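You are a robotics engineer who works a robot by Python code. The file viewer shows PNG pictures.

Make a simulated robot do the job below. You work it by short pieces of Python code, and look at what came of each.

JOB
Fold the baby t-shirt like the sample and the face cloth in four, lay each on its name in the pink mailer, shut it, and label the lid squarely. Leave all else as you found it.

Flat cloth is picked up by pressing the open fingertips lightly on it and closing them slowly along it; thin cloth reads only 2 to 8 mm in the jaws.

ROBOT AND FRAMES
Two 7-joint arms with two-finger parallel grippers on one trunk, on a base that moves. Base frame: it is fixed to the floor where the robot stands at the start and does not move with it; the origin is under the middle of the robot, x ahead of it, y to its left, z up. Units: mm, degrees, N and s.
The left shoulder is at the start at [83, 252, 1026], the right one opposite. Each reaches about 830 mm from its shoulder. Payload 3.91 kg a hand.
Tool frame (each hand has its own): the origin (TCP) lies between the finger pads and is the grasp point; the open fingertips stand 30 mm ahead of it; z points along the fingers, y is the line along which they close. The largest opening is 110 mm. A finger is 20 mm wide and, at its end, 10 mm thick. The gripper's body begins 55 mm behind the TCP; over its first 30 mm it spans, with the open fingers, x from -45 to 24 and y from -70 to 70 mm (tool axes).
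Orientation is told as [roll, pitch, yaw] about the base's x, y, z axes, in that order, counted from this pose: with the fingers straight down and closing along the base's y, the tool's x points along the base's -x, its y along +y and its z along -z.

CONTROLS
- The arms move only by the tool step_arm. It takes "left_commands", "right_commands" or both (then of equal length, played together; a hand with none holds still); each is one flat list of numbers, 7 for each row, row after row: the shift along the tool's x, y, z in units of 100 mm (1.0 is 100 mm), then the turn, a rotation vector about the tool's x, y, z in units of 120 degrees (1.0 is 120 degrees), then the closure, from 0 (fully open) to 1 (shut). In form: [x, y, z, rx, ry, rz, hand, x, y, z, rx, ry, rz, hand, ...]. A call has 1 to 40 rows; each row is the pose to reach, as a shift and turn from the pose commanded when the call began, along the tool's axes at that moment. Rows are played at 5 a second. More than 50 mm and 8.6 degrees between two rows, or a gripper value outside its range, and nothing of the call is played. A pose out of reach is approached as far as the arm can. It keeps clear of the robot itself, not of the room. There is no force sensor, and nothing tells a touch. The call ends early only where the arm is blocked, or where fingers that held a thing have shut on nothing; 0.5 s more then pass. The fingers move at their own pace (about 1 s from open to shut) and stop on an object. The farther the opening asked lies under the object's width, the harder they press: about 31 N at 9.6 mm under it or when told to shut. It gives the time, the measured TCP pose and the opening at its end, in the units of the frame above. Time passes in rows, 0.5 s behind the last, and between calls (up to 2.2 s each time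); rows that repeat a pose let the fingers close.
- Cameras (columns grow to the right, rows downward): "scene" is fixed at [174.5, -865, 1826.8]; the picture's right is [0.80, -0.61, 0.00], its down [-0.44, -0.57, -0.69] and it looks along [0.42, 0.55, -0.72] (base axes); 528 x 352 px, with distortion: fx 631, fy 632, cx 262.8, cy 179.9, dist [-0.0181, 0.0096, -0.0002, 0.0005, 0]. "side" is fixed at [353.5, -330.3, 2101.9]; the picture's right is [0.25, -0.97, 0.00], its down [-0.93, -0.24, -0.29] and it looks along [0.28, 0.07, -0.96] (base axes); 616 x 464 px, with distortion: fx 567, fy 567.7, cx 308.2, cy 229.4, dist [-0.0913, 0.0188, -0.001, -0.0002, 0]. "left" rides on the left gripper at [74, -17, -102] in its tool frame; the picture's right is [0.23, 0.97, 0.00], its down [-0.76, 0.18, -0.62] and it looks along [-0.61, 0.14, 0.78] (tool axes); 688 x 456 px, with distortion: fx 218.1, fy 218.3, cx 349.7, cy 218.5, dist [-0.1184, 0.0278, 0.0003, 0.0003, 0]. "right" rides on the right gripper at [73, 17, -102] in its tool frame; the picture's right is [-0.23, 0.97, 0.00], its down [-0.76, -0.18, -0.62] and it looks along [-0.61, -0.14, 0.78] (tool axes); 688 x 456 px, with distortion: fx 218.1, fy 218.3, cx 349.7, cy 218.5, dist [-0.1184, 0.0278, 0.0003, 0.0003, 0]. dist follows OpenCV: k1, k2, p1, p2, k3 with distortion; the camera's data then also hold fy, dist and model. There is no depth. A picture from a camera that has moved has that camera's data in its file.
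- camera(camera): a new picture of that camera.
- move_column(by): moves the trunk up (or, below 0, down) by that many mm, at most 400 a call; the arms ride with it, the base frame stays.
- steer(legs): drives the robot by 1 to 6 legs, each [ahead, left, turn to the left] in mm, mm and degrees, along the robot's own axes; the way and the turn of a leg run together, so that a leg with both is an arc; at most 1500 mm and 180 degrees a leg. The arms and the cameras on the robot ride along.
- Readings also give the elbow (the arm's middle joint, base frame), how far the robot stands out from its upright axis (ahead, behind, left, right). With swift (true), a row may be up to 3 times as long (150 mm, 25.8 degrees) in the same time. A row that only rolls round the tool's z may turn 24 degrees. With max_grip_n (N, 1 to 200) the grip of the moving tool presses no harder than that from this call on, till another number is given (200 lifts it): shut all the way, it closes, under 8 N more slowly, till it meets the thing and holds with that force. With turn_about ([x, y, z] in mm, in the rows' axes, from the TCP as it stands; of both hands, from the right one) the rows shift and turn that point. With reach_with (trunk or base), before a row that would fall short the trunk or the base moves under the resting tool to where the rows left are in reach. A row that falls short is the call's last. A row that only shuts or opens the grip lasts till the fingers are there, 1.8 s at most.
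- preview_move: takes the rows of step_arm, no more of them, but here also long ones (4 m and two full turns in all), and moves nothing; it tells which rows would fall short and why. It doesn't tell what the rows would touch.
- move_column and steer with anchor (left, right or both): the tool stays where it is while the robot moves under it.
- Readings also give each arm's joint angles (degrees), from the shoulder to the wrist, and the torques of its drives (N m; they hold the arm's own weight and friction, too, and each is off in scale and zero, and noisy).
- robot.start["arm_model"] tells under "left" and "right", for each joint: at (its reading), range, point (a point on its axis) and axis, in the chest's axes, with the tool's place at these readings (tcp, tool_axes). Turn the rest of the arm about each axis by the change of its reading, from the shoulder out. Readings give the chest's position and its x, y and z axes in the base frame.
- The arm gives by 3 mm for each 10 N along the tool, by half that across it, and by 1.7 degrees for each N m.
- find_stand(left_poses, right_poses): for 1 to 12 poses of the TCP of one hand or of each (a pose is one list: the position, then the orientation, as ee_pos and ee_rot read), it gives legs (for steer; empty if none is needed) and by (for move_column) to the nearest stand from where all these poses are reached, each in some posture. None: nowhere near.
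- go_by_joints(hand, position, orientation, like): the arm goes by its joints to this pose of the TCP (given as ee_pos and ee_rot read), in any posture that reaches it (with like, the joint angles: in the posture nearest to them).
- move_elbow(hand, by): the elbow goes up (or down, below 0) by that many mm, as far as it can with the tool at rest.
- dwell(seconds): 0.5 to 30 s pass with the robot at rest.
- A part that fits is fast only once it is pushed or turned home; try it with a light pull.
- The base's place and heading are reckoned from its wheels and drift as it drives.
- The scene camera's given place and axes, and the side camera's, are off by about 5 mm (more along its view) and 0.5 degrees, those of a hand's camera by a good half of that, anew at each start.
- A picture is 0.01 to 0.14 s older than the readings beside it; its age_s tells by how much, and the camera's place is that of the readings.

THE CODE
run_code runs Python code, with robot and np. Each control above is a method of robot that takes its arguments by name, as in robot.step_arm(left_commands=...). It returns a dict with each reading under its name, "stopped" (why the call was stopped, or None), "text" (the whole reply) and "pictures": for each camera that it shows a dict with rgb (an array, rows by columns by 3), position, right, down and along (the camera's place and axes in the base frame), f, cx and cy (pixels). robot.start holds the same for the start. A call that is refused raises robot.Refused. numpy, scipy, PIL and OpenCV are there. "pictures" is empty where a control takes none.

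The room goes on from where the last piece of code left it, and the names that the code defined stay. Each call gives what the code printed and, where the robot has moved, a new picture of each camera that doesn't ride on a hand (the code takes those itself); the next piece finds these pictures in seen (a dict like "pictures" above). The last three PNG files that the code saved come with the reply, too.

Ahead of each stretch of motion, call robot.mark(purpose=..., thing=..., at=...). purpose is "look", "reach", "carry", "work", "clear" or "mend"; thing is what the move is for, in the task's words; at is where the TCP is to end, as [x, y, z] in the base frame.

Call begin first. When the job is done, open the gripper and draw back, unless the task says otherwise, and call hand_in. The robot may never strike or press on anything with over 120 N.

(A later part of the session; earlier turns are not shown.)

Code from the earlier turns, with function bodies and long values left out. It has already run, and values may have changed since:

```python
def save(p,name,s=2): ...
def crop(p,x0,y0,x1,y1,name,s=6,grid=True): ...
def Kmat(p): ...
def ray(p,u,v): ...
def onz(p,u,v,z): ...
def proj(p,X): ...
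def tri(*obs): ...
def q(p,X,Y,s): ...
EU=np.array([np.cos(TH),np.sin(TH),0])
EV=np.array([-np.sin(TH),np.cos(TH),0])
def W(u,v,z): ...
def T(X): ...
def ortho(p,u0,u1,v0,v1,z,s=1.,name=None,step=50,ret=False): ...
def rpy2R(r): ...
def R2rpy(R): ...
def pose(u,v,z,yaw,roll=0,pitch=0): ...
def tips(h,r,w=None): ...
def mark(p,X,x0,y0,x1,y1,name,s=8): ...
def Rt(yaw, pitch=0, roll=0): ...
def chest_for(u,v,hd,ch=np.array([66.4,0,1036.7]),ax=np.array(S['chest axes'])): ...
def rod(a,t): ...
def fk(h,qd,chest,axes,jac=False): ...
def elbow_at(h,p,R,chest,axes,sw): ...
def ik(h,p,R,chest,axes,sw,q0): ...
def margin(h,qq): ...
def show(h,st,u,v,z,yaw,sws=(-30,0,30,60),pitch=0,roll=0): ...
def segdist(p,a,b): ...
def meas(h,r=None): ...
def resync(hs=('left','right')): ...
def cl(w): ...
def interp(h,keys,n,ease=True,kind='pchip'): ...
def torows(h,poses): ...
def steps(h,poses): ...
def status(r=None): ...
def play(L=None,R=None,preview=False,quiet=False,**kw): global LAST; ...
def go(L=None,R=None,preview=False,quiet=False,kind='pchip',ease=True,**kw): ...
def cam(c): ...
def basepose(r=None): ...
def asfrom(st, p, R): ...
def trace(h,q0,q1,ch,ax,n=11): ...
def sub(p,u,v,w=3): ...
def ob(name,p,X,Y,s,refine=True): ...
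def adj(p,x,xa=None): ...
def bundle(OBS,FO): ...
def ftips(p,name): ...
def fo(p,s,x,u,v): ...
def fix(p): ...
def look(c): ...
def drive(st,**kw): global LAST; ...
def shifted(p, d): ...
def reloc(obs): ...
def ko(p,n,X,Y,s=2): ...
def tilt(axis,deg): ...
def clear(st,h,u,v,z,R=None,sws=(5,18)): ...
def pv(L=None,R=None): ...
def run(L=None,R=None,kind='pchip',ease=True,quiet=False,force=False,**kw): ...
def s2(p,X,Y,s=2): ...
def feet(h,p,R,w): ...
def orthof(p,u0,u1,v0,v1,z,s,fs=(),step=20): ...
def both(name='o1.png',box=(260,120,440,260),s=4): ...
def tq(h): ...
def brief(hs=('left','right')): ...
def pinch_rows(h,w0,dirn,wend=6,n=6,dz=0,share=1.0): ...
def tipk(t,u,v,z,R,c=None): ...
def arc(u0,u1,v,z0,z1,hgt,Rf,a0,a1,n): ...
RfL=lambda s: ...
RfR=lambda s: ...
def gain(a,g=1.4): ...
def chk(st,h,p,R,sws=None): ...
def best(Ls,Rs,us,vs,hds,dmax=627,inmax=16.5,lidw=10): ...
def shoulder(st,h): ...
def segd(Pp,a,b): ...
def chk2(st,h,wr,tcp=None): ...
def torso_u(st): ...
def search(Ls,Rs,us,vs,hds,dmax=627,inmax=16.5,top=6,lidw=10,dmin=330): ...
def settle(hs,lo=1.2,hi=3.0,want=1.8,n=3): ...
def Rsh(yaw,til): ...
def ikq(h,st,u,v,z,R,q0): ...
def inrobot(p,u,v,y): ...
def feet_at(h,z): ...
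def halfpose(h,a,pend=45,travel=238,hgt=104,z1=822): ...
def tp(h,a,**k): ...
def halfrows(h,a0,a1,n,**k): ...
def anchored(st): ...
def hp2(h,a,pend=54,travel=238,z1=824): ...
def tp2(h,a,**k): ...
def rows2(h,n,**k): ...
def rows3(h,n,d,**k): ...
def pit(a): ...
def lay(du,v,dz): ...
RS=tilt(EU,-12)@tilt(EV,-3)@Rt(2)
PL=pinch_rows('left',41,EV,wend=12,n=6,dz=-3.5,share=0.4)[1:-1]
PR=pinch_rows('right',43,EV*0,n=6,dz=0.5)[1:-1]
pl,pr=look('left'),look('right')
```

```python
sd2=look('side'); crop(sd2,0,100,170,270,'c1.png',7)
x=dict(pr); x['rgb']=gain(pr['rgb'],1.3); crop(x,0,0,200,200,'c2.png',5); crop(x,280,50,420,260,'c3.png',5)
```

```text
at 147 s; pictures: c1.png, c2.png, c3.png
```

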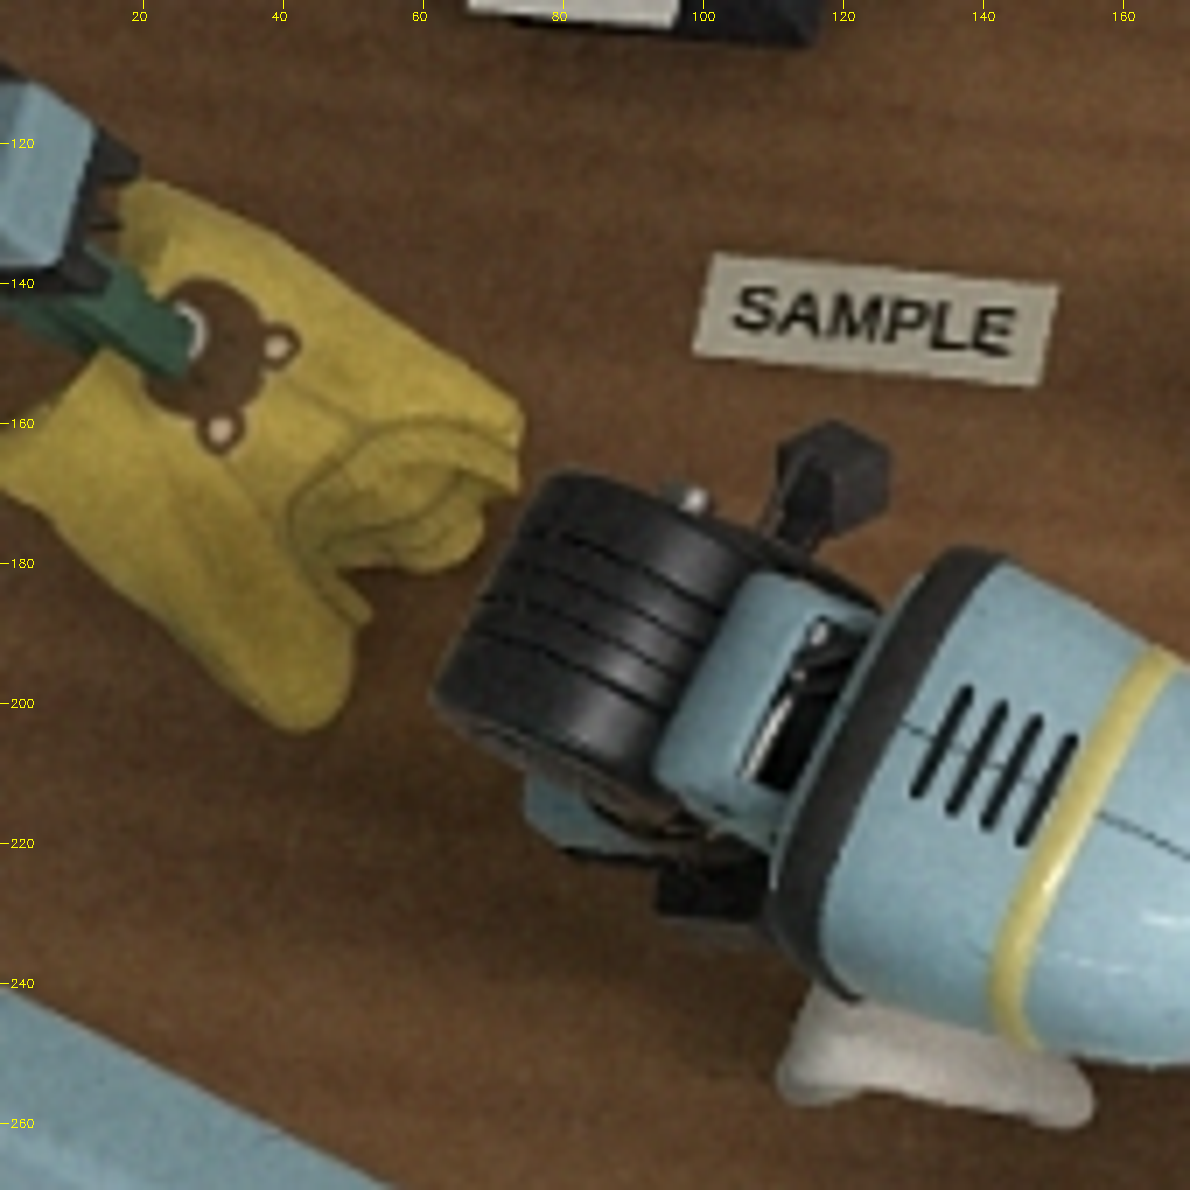

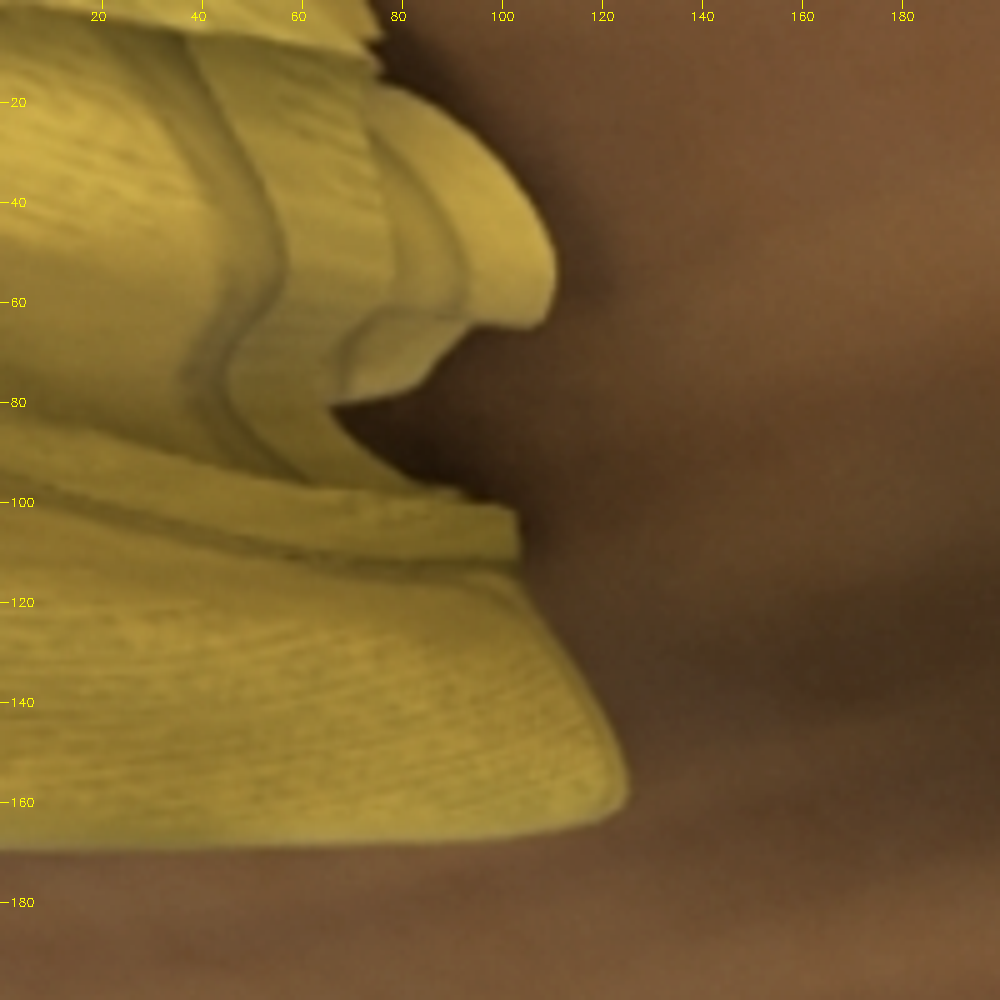

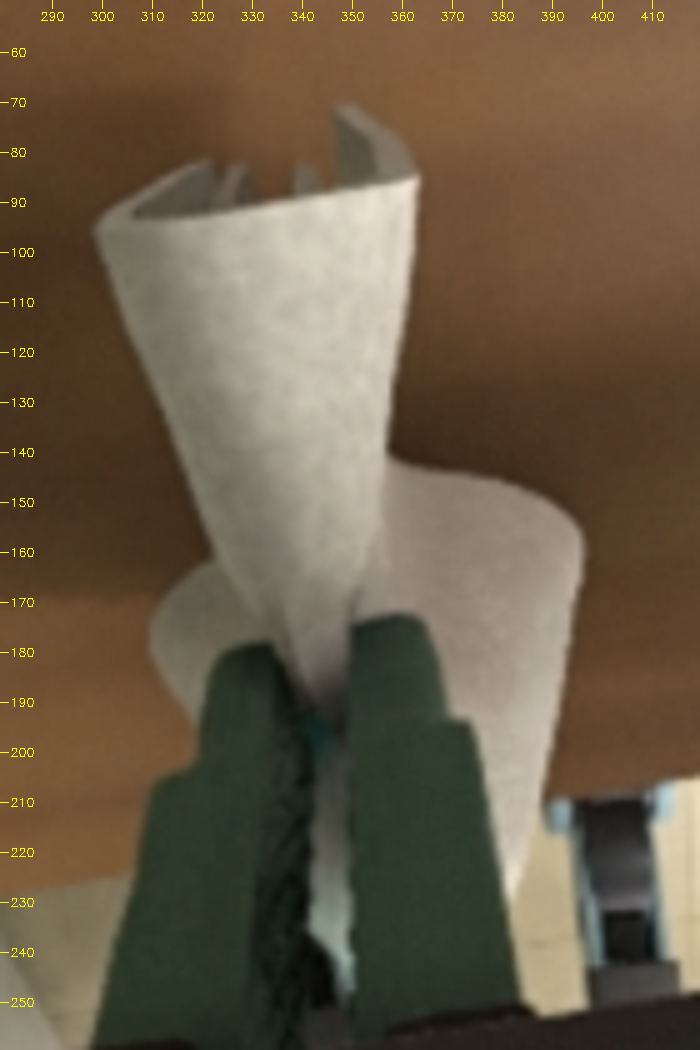

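```python
print('bin',T(onz(*q(pr,1110,500,2),0)),'cabinet',T(onz(*q(pr,1175,520,2),0)),T(onz(*q(pr,1225,447,2),0)))
robot.mark(purpose='carry',thing='folded baby t-shirt and face cloth to the pink mailer',at=[float(x) for x in W(655,-205,845)])
LAST=robot.move_column(by=80); resync(); status(); print(LAST['chest axes'],LAST['trunk travel left (down, up)'])
```

```text
bin [ -813.2 -1299.2     0. ] cabinet [-1034.3 -1662.3     0. ] [ -612.  -1640.3     0. ]
left T [ 760.5  296.3 1082.9] dev [0. 0. 0.] rotdev [0. 0. 0.] w 4.6 elb [ 485.  431. 1165.] q [130.5, 25.6, -76.5, 49.4, -83.1, 104.5, -152.0] tq [19.55, 0.0, 5.47, 0.77, 0.37, 0.14, 0.02]
right T [ 616.6   44.2 1043.3] dev [0. 0. 0.] rotdev [0. 0. 0.] w 7.8 elb [ 507. -214. 1105.] q [118.4, 8.6, -64.3, 83.6, 85.4, -115.0, -106.9] tq [28.13, 0.01, 6.86, 0.97, 0.05, -0.13, 0.08]
t 148.8 base [94.1, 78.9, 8.0] out [700.0, 300.0, 440.0, 350.0] chest [147.0, 86.9, 1109.9] stopped None
[[0.859, 0.1241, -0.4967], [-0.1431, 0.9897, -0.0001], [0.4916, 0.0711, 0.8679]] [-363.0, 152.0]
at 149 s; pictures: scene, side
```

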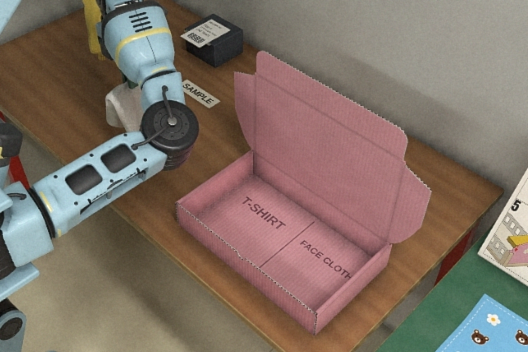

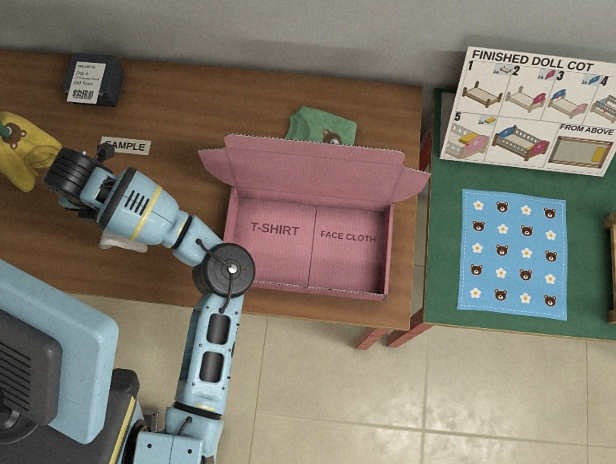

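```python
import inspect
status()
```

```text
left T [ 760.5  296.3 1082.9] dev [0. 0. 0.] rotdev [0. 0. 0.] w 4.6 elb [ 485.  431. 1165.] q [130.5, 25.6, -76.5, 49.4, -83.1, 104.5, -152.0] tq [19.55, 0.0, 5.47, 0.77, 0.37, 0.14, 0.02]
right T [ 616.6   44.2 1043.3] dev [0. 0. 0.] rotdev [0. 0. 0.] w 7.8 elb [ 507. -214. 1105.] q [118.4, 8.6, -64.3, 83.6, 85.4, -115.0, -106.9] tq [28.13, 0.01, 6.86, 0.97, 0.05, -0.13, 0.08]
t 148.8 base [94.1, 78.9, 8.0] out [700.0, 300.0, 440.0, 350.0] chest [147.0, 86.9, 1109.9] stopped None
at 149 s; pictures: none, as the robot has not moved
```

```python
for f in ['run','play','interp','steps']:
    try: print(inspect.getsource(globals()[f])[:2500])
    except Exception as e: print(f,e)
ps,pd=look('scene'),look('side')
save(ps,'a.png',3); save(pd,'b.png',2)
both('c.png',(0,0,688,456),1)
```

```text
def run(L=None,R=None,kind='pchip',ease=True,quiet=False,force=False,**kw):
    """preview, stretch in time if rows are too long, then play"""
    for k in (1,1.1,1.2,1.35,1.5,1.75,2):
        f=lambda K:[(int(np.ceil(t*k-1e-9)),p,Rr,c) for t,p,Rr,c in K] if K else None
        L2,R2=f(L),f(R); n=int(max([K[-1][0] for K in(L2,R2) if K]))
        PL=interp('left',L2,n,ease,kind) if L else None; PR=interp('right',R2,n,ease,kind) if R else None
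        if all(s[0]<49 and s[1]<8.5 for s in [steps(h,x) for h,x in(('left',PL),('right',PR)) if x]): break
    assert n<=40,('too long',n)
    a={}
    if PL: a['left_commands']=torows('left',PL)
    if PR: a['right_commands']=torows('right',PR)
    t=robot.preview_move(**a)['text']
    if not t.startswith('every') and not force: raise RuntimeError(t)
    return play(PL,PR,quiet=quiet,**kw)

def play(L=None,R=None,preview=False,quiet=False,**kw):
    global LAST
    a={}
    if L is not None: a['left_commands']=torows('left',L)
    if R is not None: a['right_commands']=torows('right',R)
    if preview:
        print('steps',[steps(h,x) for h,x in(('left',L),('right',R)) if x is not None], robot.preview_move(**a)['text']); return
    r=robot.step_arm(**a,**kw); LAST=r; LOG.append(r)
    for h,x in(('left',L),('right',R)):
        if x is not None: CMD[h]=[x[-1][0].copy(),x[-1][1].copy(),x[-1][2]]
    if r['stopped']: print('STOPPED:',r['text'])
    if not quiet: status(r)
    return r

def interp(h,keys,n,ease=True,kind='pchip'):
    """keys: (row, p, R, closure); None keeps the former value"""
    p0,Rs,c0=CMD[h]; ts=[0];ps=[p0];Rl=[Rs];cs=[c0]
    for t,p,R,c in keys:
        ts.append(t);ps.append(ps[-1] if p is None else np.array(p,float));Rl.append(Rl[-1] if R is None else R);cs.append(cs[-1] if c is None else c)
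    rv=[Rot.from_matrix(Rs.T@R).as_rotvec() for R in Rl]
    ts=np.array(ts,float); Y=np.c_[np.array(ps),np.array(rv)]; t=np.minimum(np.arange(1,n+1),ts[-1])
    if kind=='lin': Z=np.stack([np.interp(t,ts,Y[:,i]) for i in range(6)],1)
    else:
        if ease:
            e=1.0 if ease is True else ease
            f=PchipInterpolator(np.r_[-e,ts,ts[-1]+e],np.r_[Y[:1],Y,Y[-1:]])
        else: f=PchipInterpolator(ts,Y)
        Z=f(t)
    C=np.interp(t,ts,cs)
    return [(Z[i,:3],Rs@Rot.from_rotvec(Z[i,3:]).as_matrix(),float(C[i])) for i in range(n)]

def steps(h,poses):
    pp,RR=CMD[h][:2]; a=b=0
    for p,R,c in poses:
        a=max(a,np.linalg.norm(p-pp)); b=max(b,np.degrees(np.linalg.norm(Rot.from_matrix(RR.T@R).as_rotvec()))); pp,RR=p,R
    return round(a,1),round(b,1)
at 150 s; pictures: a.png, b.png, c.png
```

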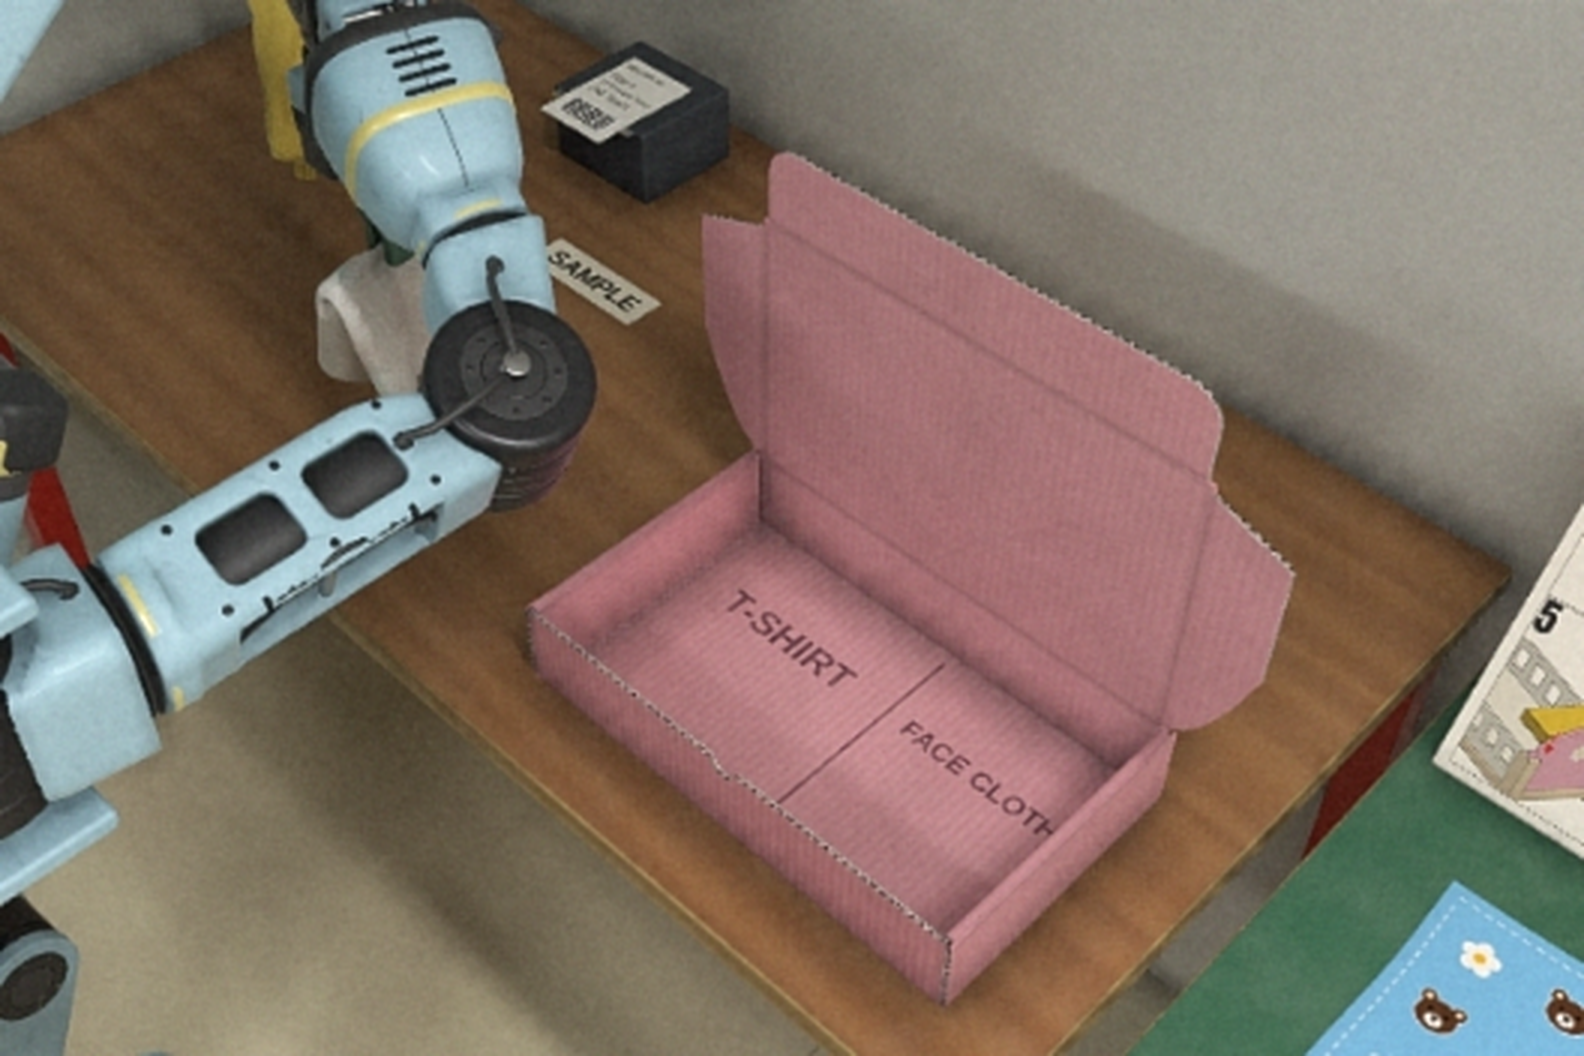

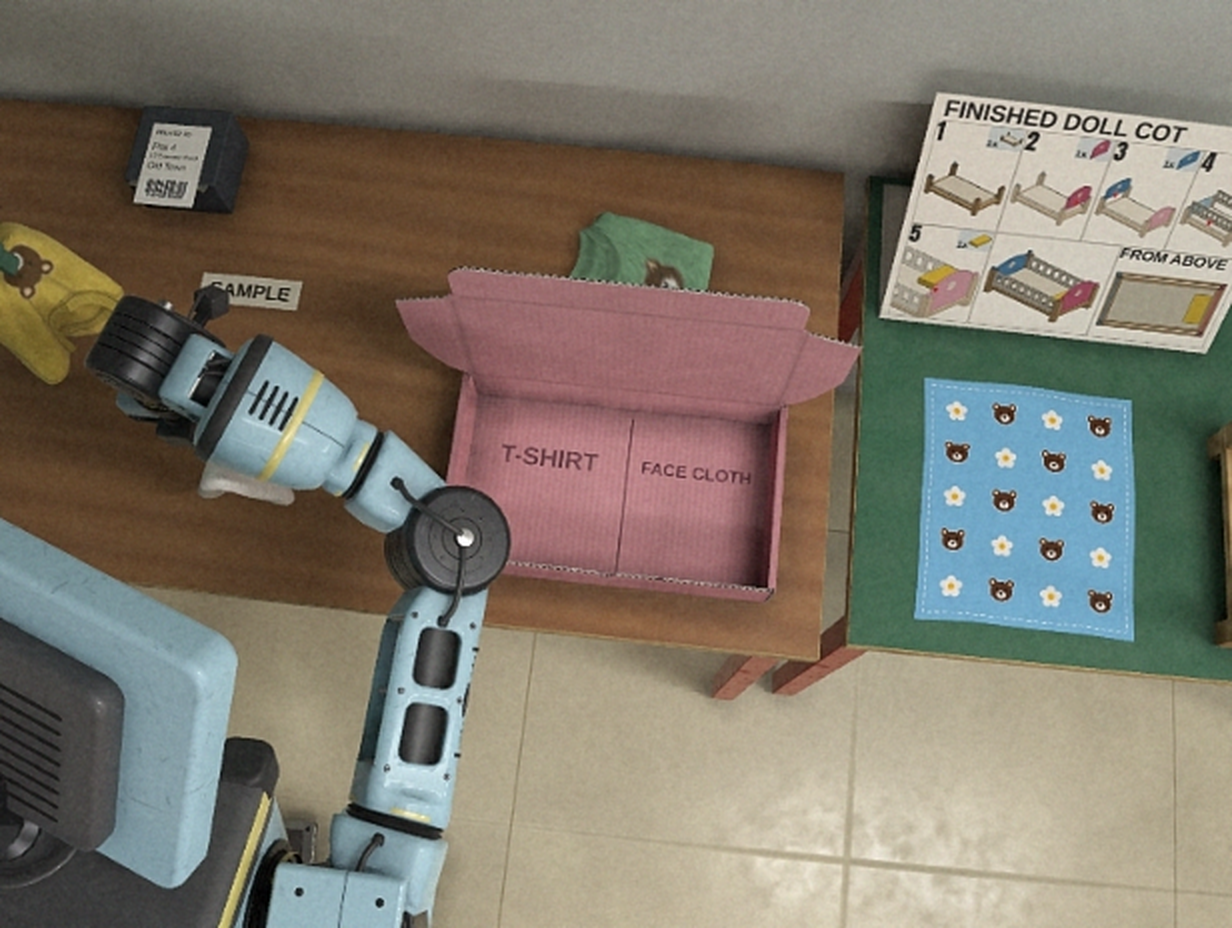

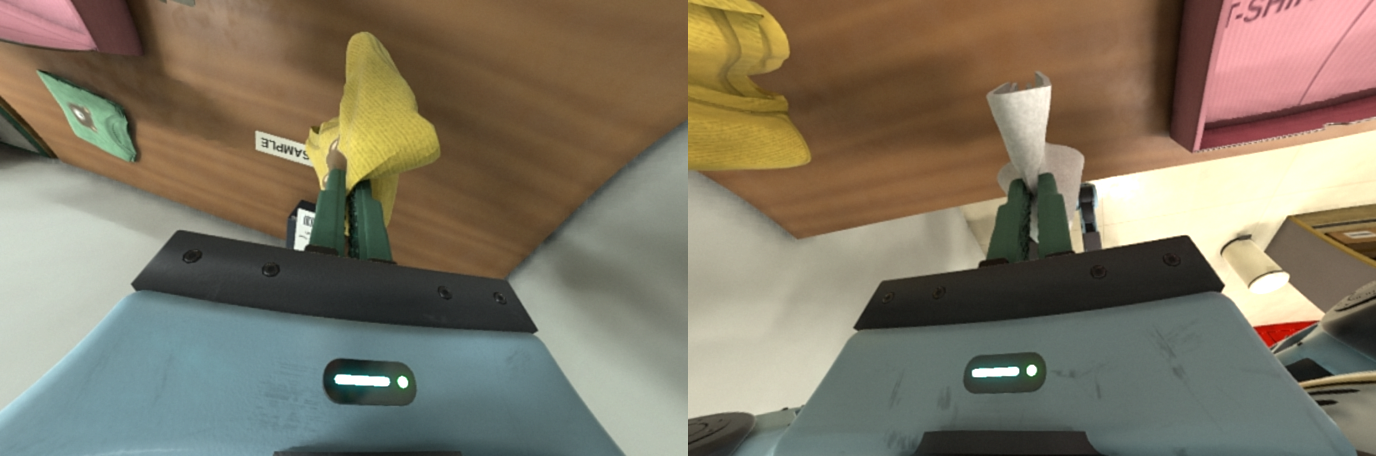

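```python
for z in (100,200,300):
    print(z,T(onz(*q(pd,272,745,2),z)),T(onz(*q(pd,280,775,2),z)),T(onz(*q(pd,318,825,2),z)))
print('leg foot',T(onz(*q(pd,725,697,2),0)))
print(LAST['text'][:2500])
print(robot.start.keys())
```

```text
100 [330.1 205.8 100. ] [281.8 182.8 100. ] [207.5 103.3 100. ]
200 [328.7 176.2 200. ] [282.7 154.4 200. ] [212.2  78.8 200. ]
300 [327.2 146.6 300. ] [283.7 125.9 300. ] [216.9  54.3 300. ]
leg foot [ 508.1 -575.9    0. ]
clock: 148.8
left_ee_pos: [706.9, 407.9, 1082.9]
left_ee_rot: [-12.2, -0.2, 8.6]
left_width: 4.6
left_joint angles: [130.5, 25.6, -76.5, 49.4, -83.1, 104.5, -152.0]
left_joint torques: [19.55, 0.0, 5.47, 0.77, 0.37, 0.14, 0.02]
left_elbow: [413.9, 499.0, 1164.9]
right_ee_pos: [602.8, 137.0, 1043.3]
right_ee_rot: [-0.1, 0.1, -171.3]
right_width: 7.8
right_joint angles: [118.4, 8.6, -64.3, 83.6, 85.4, -115.0, -106.9]
right_joint torques: [28.13, 0.01, 6.86, 0.97, 0.05, -0.13, 0.08]
right_elbow: [533.2, -135.0, 1105.0]
trunk travel left (down, up): [-363.0, 152.0]
robot x, y, heading: [94.1, 78.9, 8.0]
stands out: [700.0, 300.0, 440.0, 350.0]
chest position: [147.0, 86.9, 1109.9]
chest axes: [[0.859, 0.1241, -0.4967], [-0.1431, 0.9897, -0.0001], [0.4916, 0.0711, 0.8679]]
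dict_keys(['stopped', 'text', 'clock', 'left_ee_pos', 'left_ee_rot', 'left_width', 'left_joint angles', 'left_joint torques', 'left_elbow', 'right_ee_pos', 'right_ee_rot', 'right_width', 'right_joint angles', 'right_joint torques', 'right_elbow', 'trunk travel left (down, up)', 'robot x, y, heading', 'stands out', 'chest position', 'chest axes', 'pictures', 'arm_model'])
at 150 s; pictures: none, as the robot has not moved
```

```python
Lk=[tipk(12,595,0,1056,tilt(EU,-6)@Rt(0),1.0)]
Rk=[tipk(12,545,-228,1008,Rt(90),1.0)]
go(L=[(14,)+Lk[0][1:]],R=[(14,)+Rk[0][1:]],preview=True)
```

```text
steps [(np.float64(35.8), np.float64(0.7)), (np.float64(30.0), np.float64(9.6))] every row is in reach
at 150 s; pictures: scene, side
```

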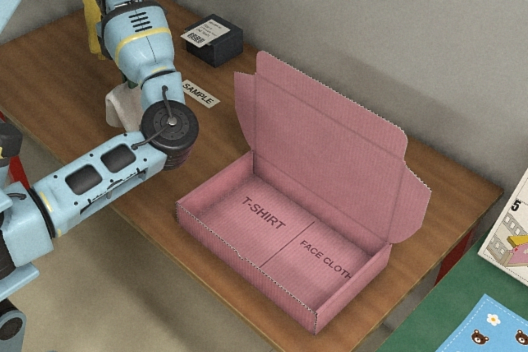

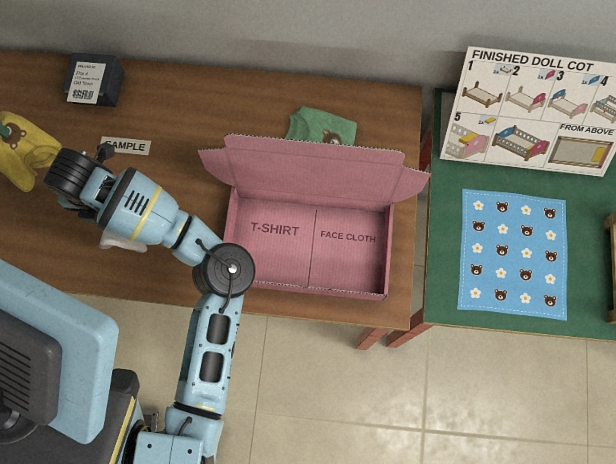

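```python
robot.mark(purpose='carry',thing='folded t-shirt and face cloth',at=[float(x) for x in W(655,-400,1086)])
run(L=[(16,)+Lk[0][1:]],R=[(16,)+Rk[0][1:]])
pl,pr=both('c.png',(0,0,688,456),1)
ps,pd=look('scene'),look('side')
save(ps,'a.png',3)
```

```text
left T [ 594.5    2.9 1087. ] dev [-0.5 -0.2  1.2] rotdev [-0.1 -0.  -0. ] w 4.6 elb [ 502.  302. 1181.] q [133.1, 3.0, -76.1, 76.6, -78.7, 101.0, -102.5] tq [15.94, 1.39, 6.86, -0.89, 0.06, -0.05, -0.04]
right T [ 544.6 -228.6 1040.2] dev [-0.4 -0.6  2.2] rotdev [ 0.  -0.   0.2] w 7.8 elb [ 357. -462. 1155.] q [136.1, 59.6, -86.0, 114.8, 105.4, -102.7, -33.4] tq [19.42, -2.33, 6.68, -1.0, 0.01, -0.12, 0.08]
t 154.0 base [94.1, 78.9, 8.0] out [540.0, 300.0, 320.0, 590.0] chest [146.9, 87.0, 1108.2] stopped None
at 155 s; pictures: scene, side, c.png, a.png
```

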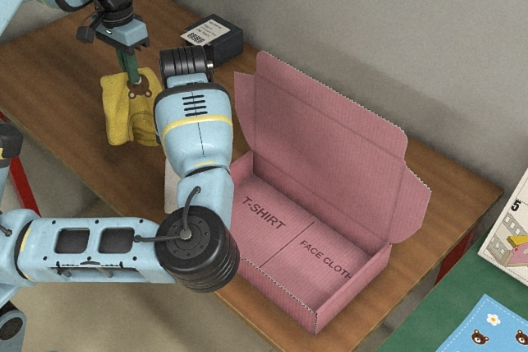

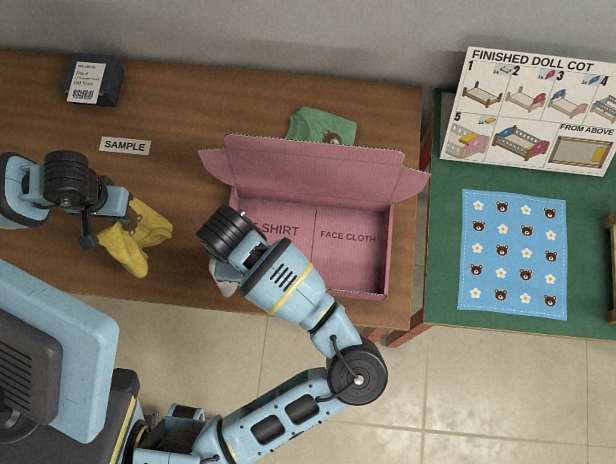

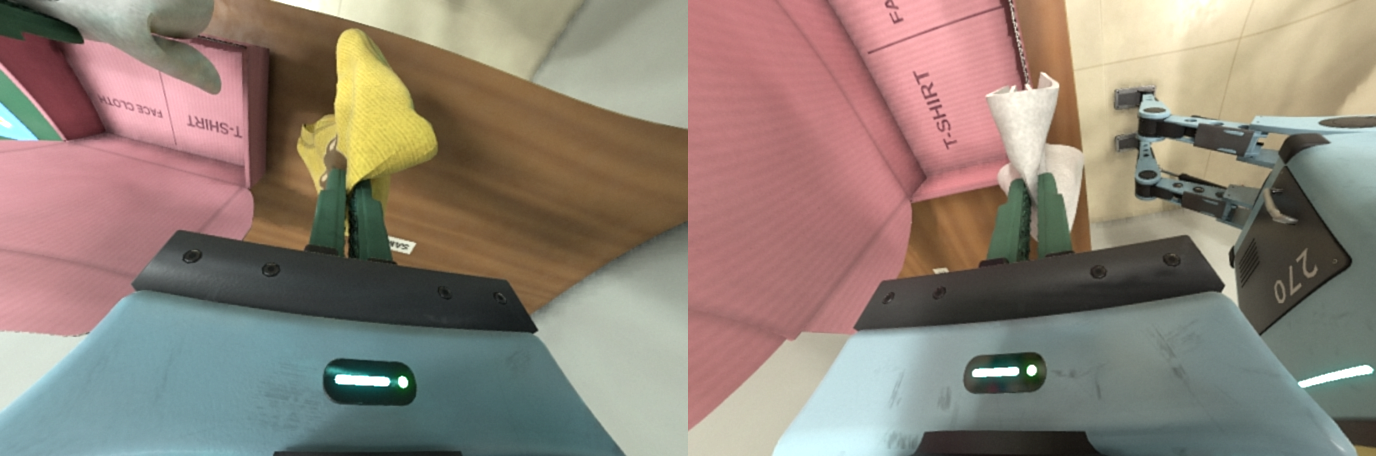

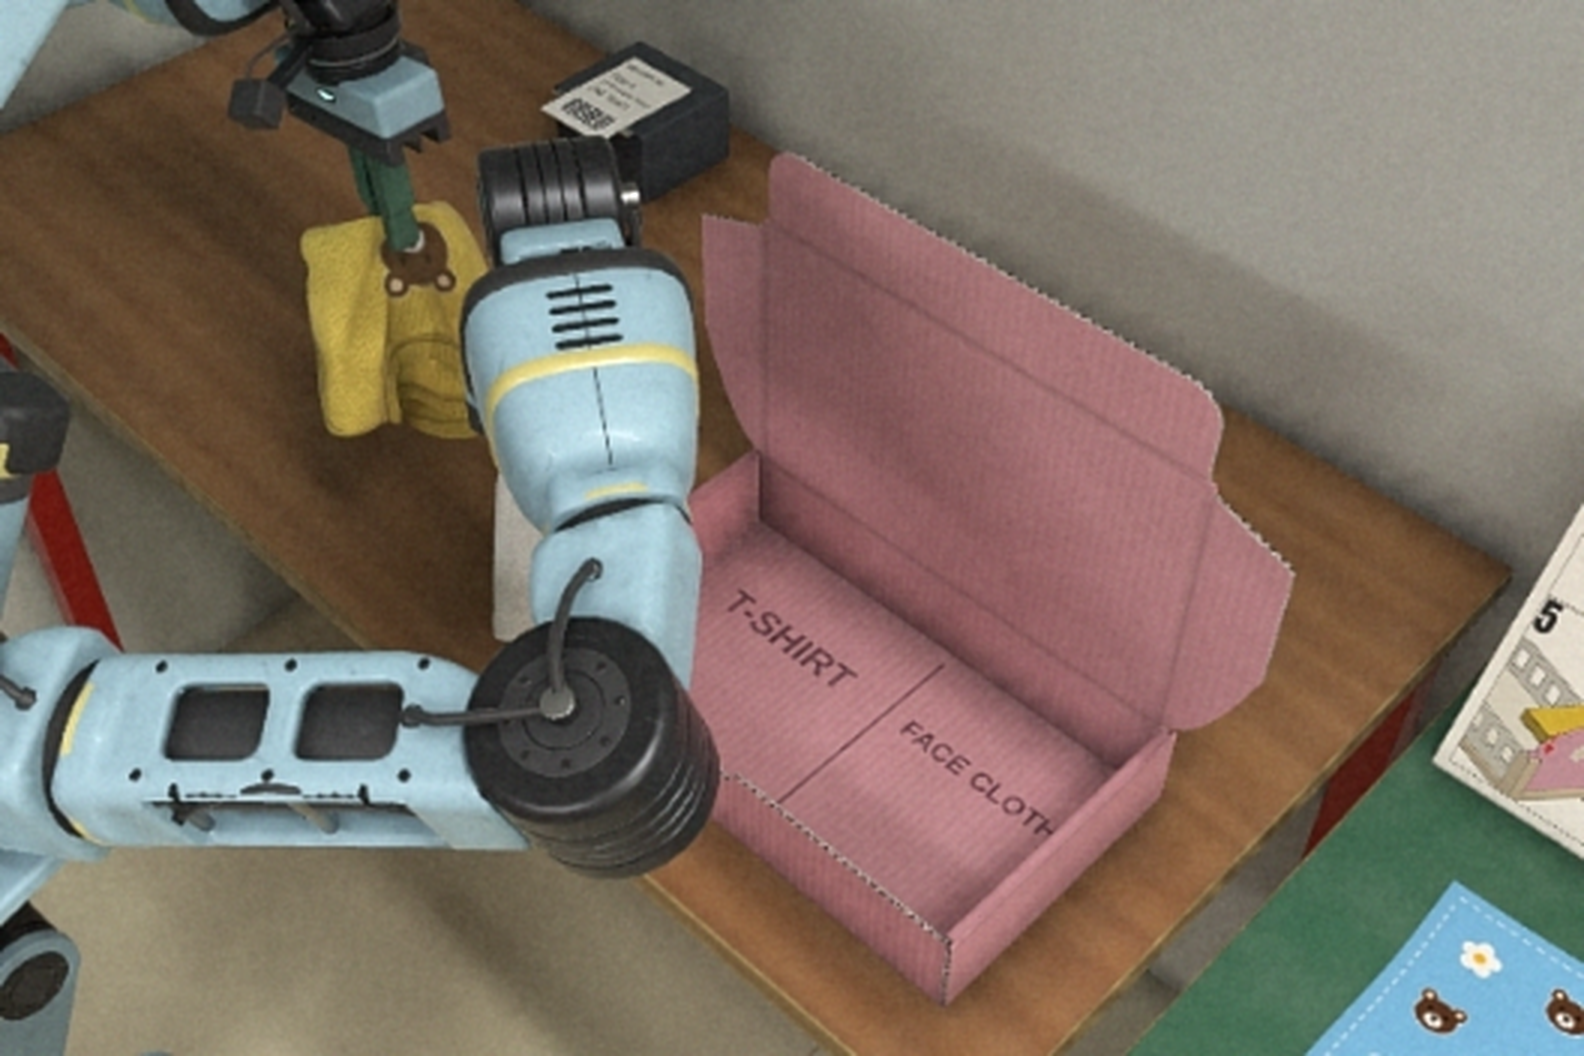

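```python
crop(ps,90,50,180,160,'a.png',9); crop(pd,80,180,190,290,'b.png',9); crop(pl,280,10,460,240,'c.png',4)
```

```text
at 155 s; pictures: a.png, b.png, c.png
```

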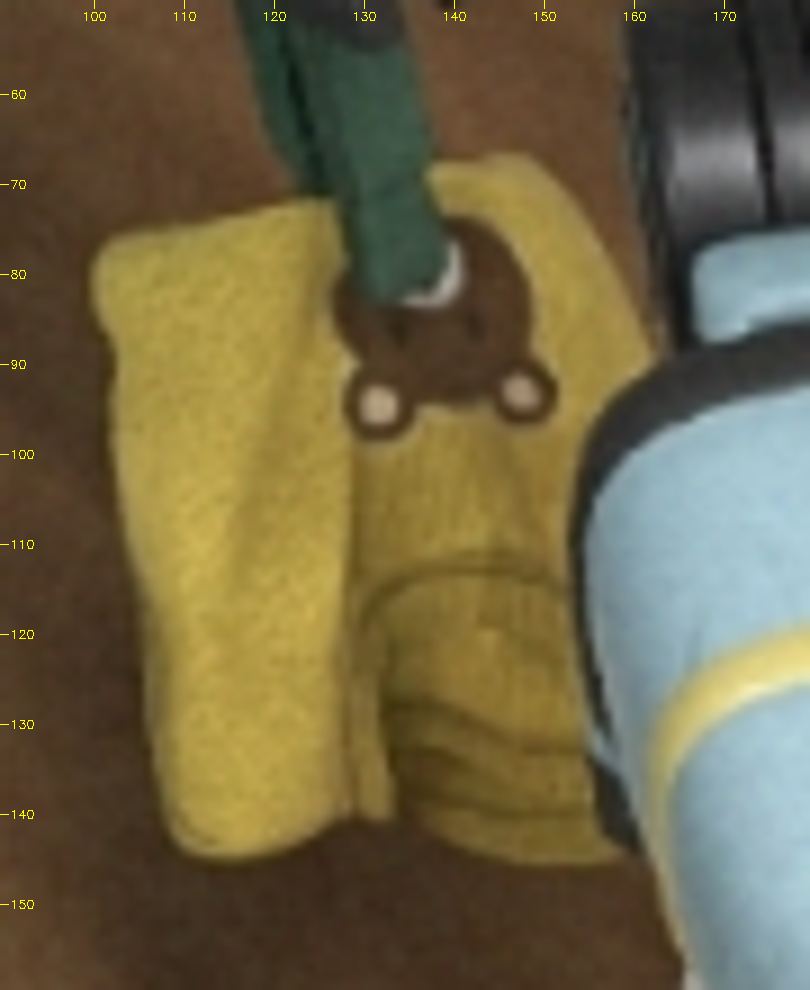

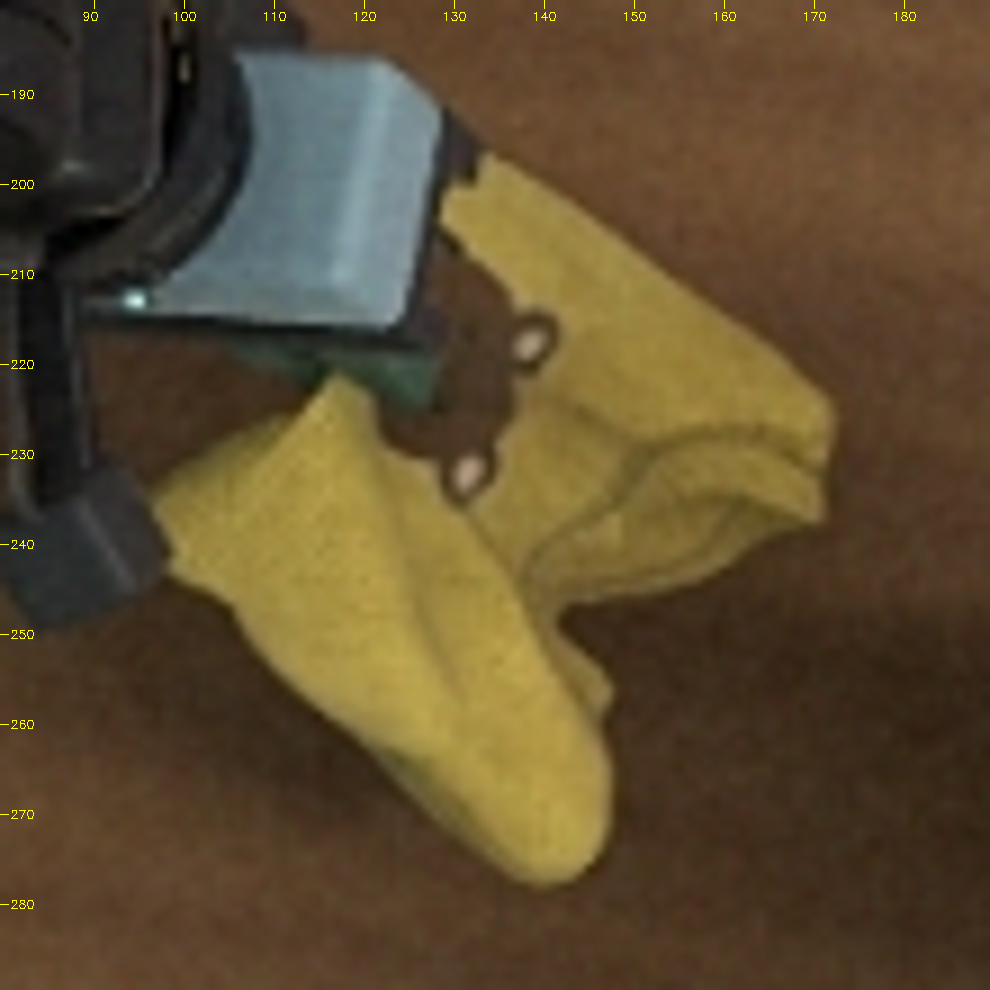

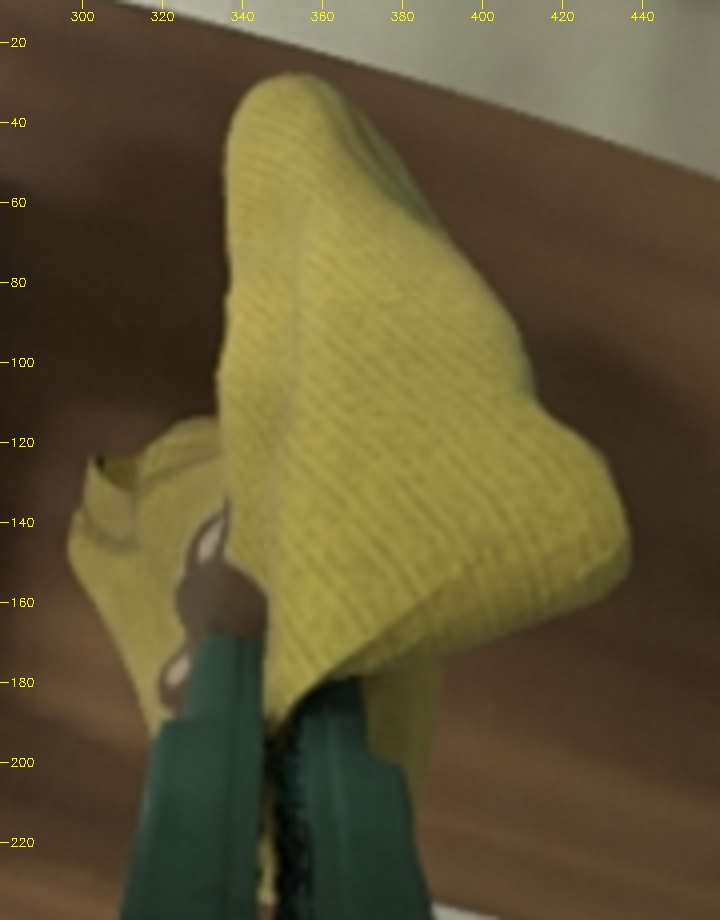

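```python
for n,o in {'nearbottom':[(ps,112,144),(pd,141,276),(pl,353,30)],'neartop':[(ps,101,78),(pd,98,238),(pl,434,145)],'earN':[(ps,131.5,94.5),(pd,131.5,231.5),(pl,331,144)],'earF':[(ps,147.5,93),(pd,138.5,217.5),(pl,324,177)],'collarfar':[(pd,170.5,237),(pl,303,124)],'collarfar2':[(pd,172,225),(pl,297,146)],'collarnear':[(ps,132,140),(pd,147,257)],'fartop':[(ps,147,67),(pd,133,197)]}.items():
    X,e=tri(*o); print(n,T(X),e)
print('tips',T(meas('left')[0]+30*meas('left')[1][:,2]))
```

```text
nearbottom [507.2 -26.4 963.2] [1.4, 2.8, 2.2]
neartop [ 553.1   40.  1065.4] [1.6, 1.8, 0.5]
earN [ 578.4  -16.4 1041.7] [0.7, 3.1, 2.5]
earF [ 613.5  -19.  1025.8] [0.7, 2.6, 3.0]
collarfar [602.6 -64.7 936.9] [3.0, 3.0]
collarfar2 [626.8 -66.2 945.7] [3.4, 3.4]
collarnear [557.  -21.8 936.6] [0.2, 0.2]
fartop [ 633.9  -13.6 1078.7] [6.7, 6.7]
tips [ 5.9450e+02 -3.0000e-01  1.0572e+03]
at 155 s; pictures: none, as the robot has not moved
```

```python
r=drive((165,-335,0))
pl,pr=both('c.png',(0,0,688,456),1)
ps,pd=look('scene'),look('side')
save(ps,'a.png',3); save(pd,'b.png',2)
```

```text
leg [  62. -398.] 0.7
left T [ 656.8 -389.2 1086.9] dev [0. 0. 0.] rotdev [0. 0. 0.] w 4.6 elb [ 560.  -92. 1181.] q [133.1, 3.0, -76.1, 76.5, -78.7, 101.1, -102.6] tq [16.02, 2.14, 7.01, -0.34, 0.1, 0.01, 0.02]
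right T [ 608.2 -620.2 1040.4] dev [0. 0. 0.] rotdev [0. 0. 0.] w 7.8 elb [ 424. -856. 1155.] q [136.1, 59.6, -86.0, 114.8, 105.4, -102.7, -33.1] tq [19.39, -2.07, 6.67, -0.8, -0.04, -0.08, 0.09]
t 159.3 base [214.5, -302.9, 8.6] out [540.0, 300.0, 320.0, 590.0] chest [267.3, -294.6, 1108.5] stopped None
stand [ 166.2 -331.9    0. ] -0.09999999999999964
at 162 s; pictures: scene, side, c.png, a.png, b.png
```

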